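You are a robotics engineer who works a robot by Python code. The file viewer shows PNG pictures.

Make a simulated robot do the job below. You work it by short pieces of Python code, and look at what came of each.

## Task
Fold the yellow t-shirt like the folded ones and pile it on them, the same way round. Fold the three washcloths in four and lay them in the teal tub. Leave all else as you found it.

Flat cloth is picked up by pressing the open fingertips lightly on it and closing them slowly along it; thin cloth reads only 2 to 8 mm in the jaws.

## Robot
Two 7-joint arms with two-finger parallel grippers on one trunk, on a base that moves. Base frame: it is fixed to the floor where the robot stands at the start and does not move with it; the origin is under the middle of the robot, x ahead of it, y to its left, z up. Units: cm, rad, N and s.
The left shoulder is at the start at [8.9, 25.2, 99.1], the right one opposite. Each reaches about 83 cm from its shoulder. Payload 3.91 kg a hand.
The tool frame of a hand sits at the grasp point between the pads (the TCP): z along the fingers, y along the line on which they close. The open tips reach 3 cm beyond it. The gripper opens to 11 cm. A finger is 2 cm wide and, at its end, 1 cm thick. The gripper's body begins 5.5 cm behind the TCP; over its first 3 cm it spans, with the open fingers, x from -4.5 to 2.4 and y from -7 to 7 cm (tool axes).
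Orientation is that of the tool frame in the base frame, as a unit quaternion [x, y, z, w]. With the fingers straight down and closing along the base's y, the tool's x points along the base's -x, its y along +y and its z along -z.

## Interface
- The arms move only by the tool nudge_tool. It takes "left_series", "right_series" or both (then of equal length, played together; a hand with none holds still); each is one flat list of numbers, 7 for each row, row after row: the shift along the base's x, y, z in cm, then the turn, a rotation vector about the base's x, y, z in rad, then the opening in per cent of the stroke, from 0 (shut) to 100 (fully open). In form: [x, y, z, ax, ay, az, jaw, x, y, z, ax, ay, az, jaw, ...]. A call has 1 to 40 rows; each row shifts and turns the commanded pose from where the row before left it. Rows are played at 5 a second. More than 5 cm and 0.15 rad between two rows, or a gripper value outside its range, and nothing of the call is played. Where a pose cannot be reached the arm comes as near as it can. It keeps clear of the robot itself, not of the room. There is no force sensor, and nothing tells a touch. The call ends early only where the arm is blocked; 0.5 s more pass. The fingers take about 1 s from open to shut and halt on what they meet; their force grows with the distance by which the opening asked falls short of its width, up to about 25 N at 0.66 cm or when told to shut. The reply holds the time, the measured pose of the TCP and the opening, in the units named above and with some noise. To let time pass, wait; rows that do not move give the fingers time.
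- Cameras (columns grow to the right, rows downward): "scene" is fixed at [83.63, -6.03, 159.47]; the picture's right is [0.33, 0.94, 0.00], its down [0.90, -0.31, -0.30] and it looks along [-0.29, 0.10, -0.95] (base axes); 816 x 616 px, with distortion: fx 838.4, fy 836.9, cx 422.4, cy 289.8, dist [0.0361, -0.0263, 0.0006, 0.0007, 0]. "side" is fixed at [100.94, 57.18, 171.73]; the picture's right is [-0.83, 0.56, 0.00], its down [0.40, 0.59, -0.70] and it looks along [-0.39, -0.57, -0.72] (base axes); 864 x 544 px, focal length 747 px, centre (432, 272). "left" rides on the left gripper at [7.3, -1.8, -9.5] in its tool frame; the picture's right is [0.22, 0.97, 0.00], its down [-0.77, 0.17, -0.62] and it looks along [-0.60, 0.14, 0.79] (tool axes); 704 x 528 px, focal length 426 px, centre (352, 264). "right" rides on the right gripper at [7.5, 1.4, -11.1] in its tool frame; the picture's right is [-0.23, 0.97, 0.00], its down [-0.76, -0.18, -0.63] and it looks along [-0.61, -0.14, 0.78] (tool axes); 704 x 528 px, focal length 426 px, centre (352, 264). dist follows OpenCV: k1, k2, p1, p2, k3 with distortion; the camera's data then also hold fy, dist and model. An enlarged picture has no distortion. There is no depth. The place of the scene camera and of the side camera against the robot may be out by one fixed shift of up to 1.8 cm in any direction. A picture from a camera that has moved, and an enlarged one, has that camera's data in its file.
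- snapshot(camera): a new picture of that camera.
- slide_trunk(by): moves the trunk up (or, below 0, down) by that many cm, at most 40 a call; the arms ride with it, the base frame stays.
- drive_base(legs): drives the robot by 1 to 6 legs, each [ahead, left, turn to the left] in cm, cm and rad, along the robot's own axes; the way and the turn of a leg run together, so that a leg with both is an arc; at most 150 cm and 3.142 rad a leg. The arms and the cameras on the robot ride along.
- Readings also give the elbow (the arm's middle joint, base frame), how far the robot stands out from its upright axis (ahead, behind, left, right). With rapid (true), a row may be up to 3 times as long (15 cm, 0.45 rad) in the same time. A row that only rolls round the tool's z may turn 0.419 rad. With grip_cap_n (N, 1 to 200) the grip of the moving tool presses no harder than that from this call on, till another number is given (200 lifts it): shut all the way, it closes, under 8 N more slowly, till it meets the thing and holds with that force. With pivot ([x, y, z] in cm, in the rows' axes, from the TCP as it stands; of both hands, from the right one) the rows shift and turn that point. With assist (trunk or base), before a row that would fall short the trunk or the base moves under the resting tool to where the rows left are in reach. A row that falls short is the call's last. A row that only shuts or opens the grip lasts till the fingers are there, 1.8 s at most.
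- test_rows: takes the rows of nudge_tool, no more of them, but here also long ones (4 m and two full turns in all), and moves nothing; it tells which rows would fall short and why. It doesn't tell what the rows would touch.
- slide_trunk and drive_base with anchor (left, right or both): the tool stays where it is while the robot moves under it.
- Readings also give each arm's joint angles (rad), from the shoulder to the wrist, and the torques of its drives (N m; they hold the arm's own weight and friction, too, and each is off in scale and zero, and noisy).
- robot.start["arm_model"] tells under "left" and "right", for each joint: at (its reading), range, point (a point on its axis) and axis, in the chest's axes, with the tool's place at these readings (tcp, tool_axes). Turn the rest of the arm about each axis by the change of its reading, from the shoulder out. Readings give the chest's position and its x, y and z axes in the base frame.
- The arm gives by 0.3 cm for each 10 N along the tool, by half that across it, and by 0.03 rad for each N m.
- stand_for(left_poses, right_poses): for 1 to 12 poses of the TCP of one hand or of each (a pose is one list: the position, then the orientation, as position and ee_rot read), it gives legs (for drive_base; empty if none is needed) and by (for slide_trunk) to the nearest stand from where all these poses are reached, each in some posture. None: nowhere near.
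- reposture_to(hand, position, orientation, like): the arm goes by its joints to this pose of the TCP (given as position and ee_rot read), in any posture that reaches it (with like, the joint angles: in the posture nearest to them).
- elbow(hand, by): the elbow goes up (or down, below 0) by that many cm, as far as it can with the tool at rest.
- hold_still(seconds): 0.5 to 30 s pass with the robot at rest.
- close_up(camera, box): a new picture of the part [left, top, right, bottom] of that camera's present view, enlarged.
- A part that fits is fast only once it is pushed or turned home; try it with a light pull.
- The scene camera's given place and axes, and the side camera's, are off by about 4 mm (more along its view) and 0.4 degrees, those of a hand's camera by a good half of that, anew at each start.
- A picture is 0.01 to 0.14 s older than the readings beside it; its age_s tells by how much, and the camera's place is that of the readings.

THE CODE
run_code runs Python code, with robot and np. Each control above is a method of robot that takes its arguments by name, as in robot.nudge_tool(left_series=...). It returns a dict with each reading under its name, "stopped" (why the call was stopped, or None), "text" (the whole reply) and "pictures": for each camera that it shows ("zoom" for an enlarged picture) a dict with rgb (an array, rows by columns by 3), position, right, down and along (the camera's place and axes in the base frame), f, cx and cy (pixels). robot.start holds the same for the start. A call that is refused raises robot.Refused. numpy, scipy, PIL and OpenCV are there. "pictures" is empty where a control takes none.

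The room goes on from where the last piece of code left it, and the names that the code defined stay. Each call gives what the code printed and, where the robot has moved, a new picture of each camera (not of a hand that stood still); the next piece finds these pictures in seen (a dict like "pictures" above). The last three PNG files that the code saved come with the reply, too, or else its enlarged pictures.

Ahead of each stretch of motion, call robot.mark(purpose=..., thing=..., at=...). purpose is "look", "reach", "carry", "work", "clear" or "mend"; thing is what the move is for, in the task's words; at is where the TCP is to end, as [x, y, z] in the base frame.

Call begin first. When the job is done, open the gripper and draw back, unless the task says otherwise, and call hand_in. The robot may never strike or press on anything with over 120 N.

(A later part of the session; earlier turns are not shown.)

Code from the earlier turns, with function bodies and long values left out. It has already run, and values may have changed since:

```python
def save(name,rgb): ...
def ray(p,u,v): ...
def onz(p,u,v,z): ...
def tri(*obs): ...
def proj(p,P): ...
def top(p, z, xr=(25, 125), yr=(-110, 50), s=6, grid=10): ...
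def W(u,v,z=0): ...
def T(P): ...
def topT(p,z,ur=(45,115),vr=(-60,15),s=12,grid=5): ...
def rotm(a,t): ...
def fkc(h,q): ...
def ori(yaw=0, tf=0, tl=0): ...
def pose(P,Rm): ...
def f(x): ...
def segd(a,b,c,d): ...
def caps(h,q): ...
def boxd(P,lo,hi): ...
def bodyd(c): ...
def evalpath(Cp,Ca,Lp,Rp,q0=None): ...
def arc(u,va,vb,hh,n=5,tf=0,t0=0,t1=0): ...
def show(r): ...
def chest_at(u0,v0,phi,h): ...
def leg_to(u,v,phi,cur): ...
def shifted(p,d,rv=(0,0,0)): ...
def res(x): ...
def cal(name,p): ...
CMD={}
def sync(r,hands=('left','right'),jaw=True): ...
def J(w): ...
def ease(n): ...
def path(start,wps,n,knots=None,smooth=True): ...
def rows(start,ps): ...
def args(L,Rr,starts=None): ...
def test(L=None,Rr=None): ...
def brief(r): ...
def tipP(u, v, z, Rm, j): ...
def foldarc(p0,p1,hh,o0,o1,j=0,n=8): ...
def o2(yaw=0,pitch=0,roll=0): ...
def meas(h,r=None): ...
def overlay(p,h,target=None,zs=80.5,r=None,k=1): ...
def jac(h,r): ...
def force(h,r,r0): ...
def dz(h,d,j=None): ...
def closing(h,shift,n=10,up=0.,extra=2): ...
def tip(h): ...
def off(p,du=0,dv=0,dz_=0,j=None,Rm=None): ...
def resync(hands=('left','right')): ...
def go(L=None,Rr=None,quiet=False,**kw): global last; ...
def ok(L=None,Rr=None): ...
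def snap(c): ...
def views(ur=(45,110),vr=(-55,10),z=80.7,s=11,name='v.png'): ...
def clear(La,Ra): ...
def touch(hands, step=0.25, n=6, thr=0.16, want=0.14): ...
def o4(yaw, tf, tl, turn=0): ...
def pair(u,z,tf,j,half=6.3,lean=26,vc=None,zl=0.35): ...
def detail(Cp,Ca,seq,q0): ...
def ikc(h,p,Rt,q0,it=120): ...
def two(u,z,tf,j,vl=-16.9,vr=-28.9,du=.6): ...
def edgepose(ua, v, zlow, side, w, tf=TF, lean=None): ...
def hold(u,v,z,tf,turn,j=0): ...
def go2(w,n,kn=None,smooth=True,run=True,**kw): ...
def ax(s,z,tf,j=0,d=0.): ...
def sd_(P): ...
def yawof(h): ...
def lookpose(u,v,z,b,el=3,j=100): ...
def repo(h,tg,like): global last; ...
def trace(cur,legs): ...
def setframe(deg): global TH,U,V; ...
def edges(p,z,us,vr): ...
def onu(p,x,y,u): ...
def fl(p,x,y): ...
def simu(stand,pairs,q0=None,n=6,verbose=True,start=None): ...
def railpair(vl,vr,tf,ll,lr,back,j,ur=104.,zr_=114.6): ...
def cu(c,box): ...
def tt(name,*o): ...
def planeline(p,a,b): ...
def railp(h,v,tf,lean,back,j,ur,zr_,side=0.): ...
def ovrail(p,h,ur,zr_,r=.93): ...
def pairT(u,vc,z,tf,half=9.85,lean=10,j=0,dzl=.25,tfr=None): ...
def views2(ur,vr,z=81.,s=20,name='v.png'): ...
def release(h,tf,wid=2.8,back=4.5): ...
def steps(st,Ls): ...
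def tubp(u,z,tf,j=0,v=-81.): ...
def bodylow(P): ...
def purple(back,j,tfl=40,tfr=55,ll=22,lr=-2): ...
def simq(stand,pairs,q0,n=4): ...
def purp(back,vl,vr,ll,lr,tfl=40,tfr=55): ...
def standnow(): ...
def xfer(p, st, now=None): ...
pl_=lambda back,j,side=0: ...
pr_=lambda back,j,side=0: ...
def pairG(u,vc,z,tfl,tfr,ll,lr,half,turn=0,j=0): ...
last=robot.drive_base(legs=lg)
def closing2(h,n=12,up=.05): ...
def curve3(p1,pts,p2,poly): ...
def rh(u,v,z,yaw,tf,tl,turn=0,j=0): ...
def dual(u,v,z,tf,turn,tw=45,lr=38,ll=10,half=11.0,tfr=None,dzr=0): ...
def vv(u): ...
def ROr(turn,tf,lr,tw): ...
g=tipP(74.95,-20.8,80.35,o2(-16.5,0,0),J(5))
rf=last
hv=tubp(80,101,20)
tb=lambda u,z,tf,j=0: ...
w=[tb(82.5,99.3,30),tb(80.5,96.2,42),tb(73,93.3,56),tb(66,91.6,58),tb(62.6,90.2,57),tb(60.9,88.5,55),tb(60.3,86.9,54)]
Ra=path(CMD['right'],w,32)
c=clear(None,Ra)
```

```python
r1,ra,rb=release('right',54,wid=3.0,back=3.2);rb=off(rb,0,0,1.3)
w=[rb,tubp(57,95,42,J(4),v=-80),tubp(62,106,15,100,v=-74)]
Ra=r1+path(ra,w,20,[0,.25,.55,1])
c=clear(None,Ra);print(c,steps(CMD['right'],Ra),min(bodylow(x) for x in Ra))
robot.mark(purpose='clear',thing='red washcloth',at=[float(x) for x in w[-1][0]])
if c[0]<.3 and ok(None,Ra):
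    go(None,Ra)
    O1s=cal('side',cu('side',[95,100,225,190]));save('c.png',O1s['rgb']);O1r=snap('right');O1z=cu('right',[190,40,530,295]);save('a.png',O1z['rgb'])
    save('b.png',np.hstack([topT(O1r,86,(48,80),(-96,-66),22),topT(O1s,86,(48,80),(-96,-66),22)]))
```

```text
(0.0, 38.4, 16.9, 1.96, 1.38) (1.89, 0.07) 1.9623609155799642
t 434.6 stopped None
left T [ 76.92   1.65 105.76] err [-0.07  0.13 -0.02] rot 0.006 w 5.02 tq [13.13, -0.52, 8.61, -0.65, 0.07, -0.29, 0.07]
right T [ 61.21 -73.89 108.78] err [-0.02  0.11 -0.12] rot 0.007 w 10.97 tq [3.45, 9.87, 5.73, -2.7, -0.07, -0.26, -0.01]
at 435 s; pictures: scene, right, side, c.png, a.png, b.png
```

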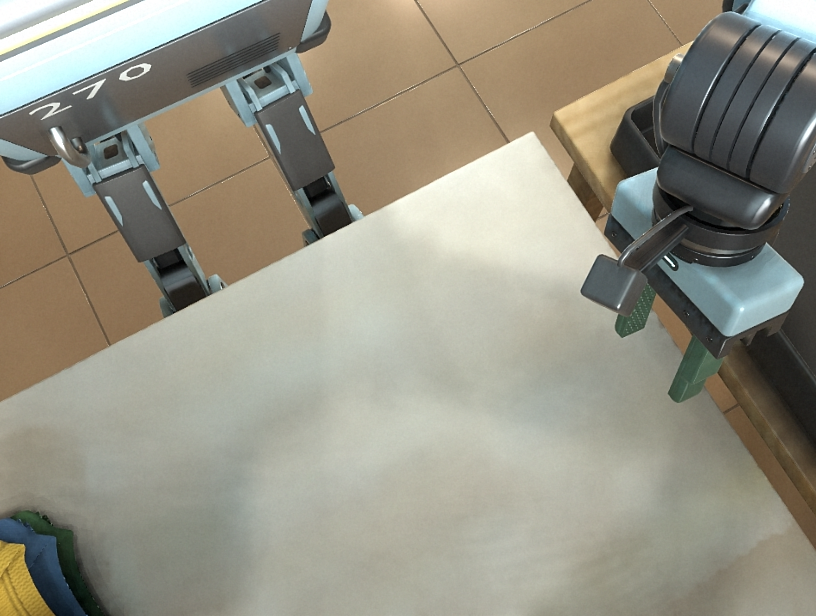

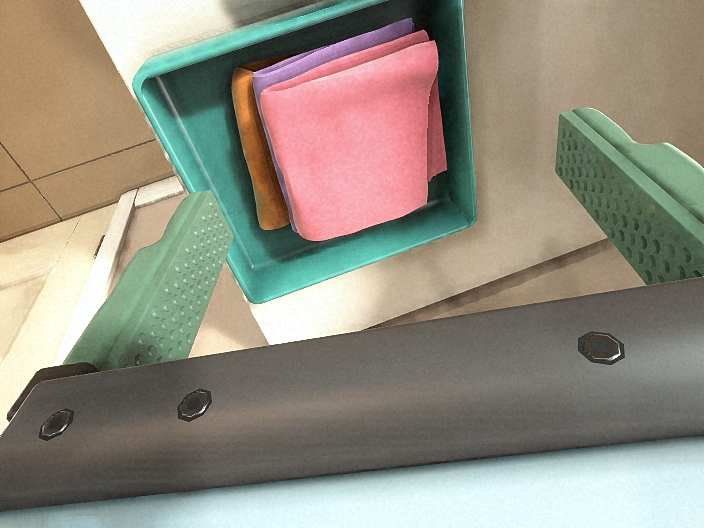

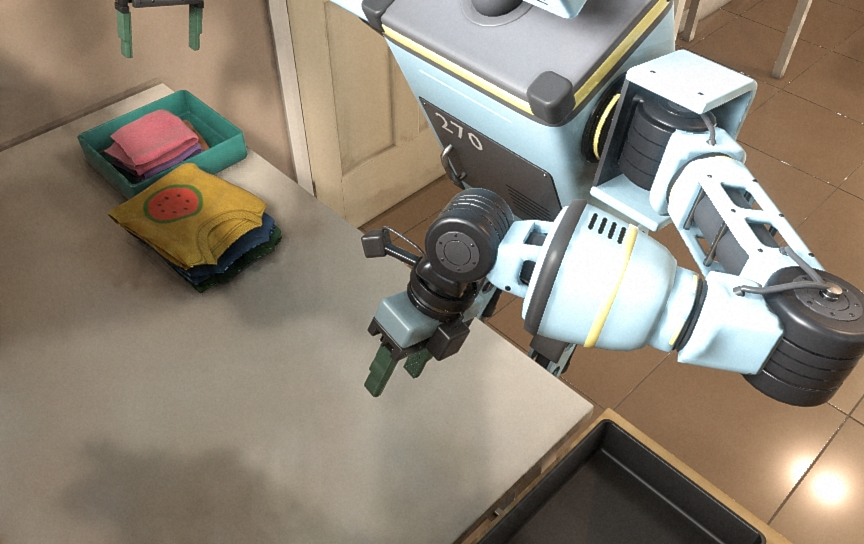

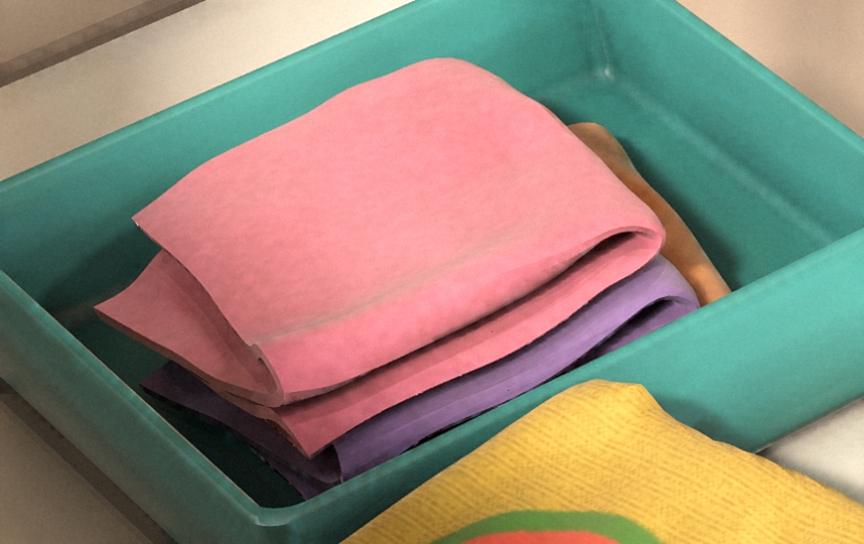

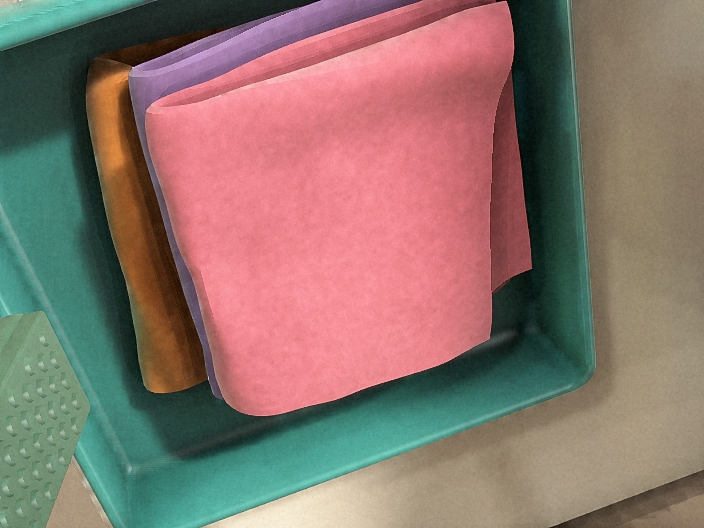

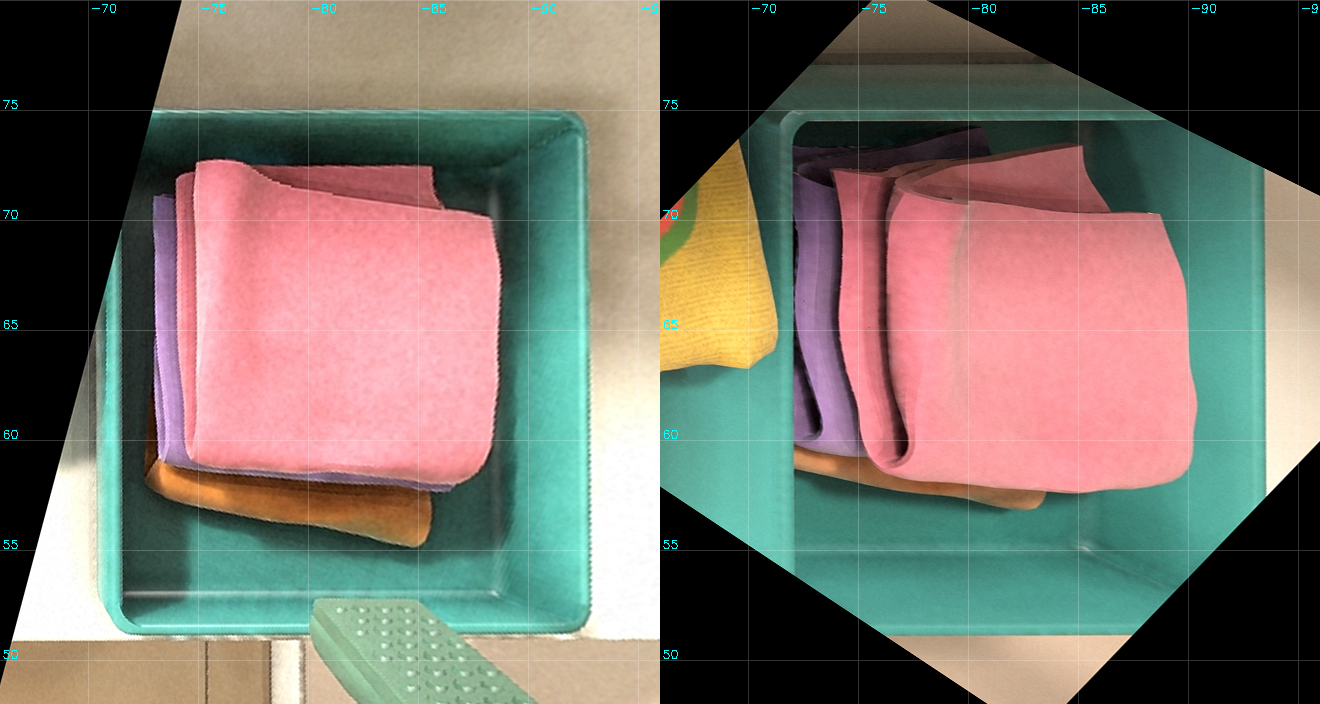

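```python
a=tipP(76,2,110,o4(90,20,-10),100);b=tubp(60,111,15,100,v=-72)
La=path(CMD['left'],[a],7);Ra=path(CMD['right'],[b],7)
robot.mark(purpose='clear',thing='washcloths and t-shirt',at=[float(x) for x in b[0]])
if ok(La,Ra):go(La,Ra)
z=cal('side',cu('side',[60,70,320,310]));save('a.png',z['rgb'])
save('b.png',topT(z,86.3,(48,88),(-96,-40),16))
```

```text
t 436.3 stopped None
left T [ 74.89   2.66 112.76] err [-0.1   0.14 -0.02] rot 0.006 w 11.0 tq [12.38, -2.55, 8.14, -1.88, 0.07, -0.24, 0.05]
right T [ 59.16 -71.91 113.85] err [-0.06  0.09 -0.05] rot 0.006 w 10.97 tq [1.36, 8.42, 5.62, -3.6, 0.08, -0.15, 0.04]
at 436 s; pictures: scene, right, left, side, a.png, b.png
```

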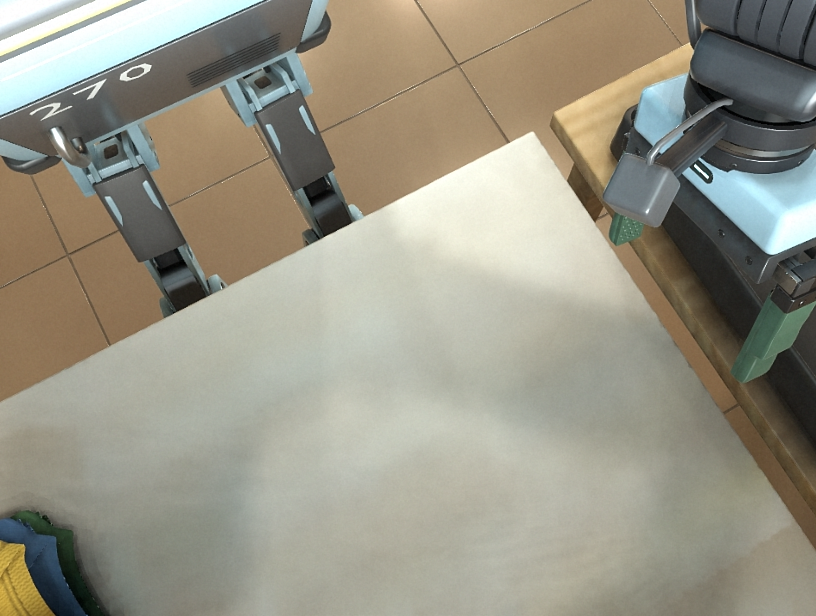

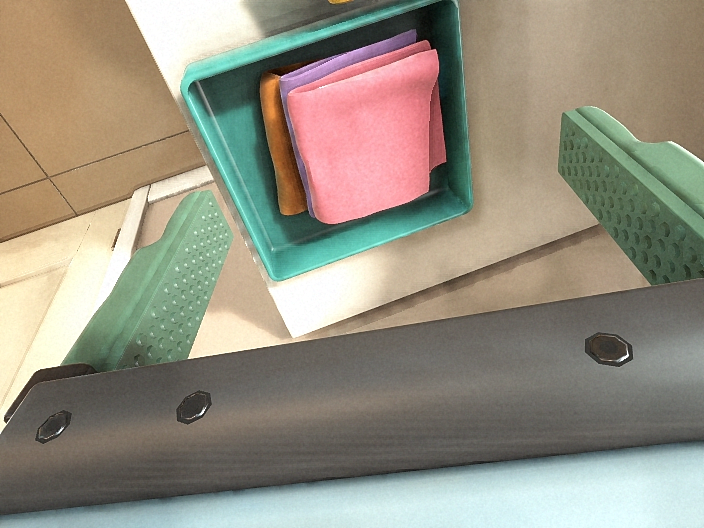

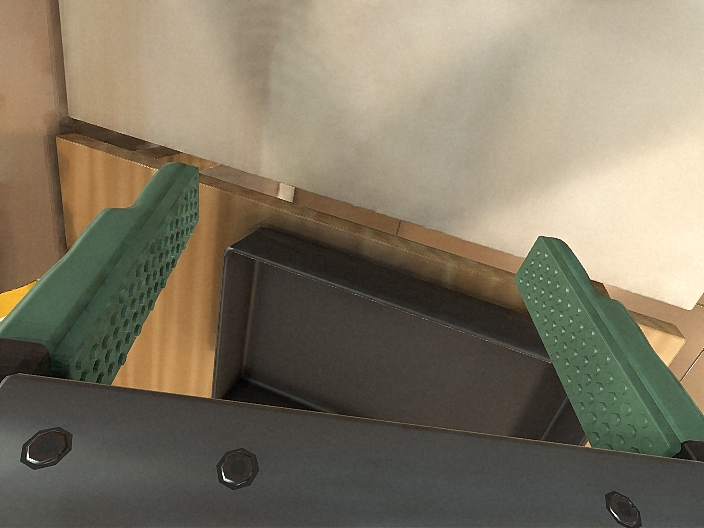

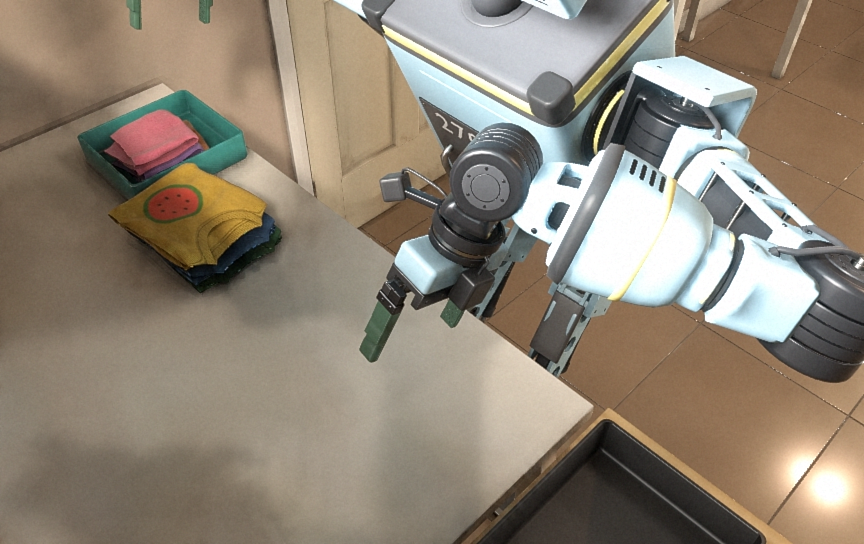

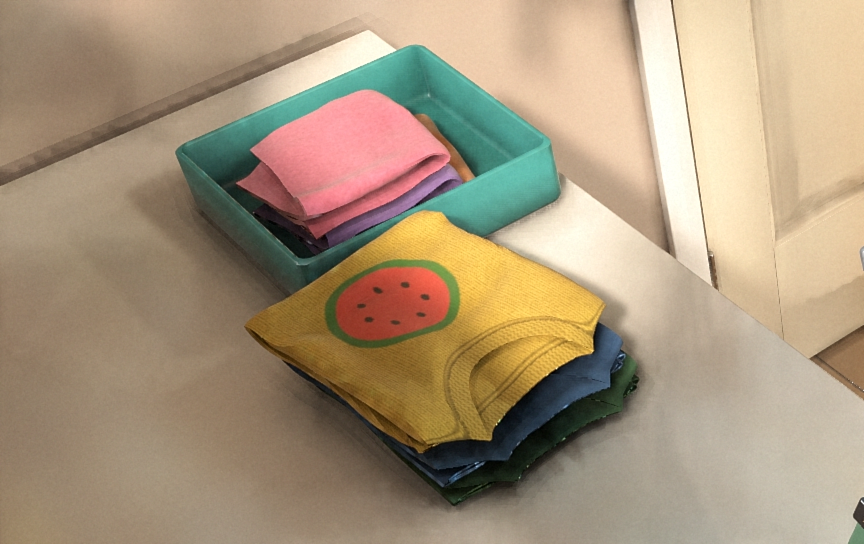

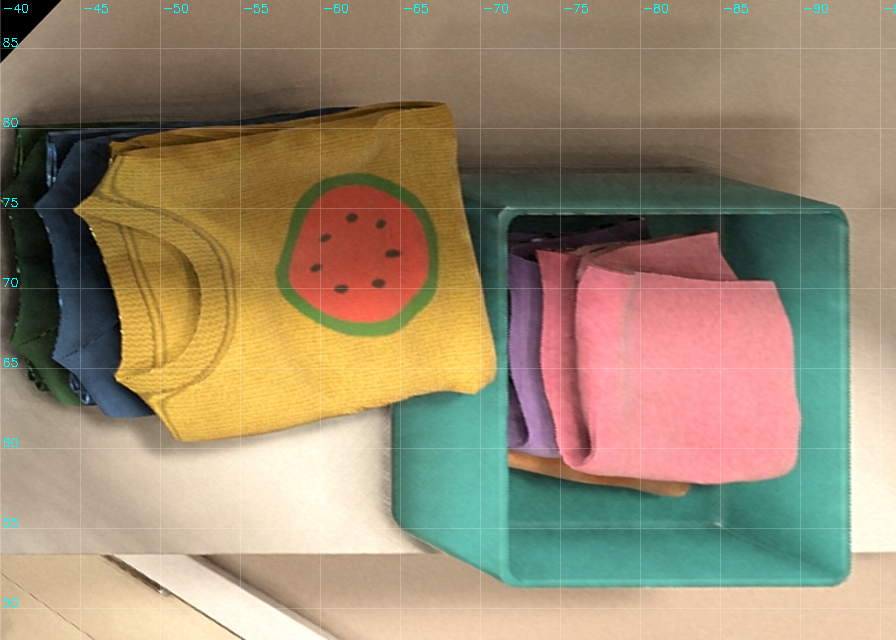

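Request:
hand_in()

```text
Handed in.
```

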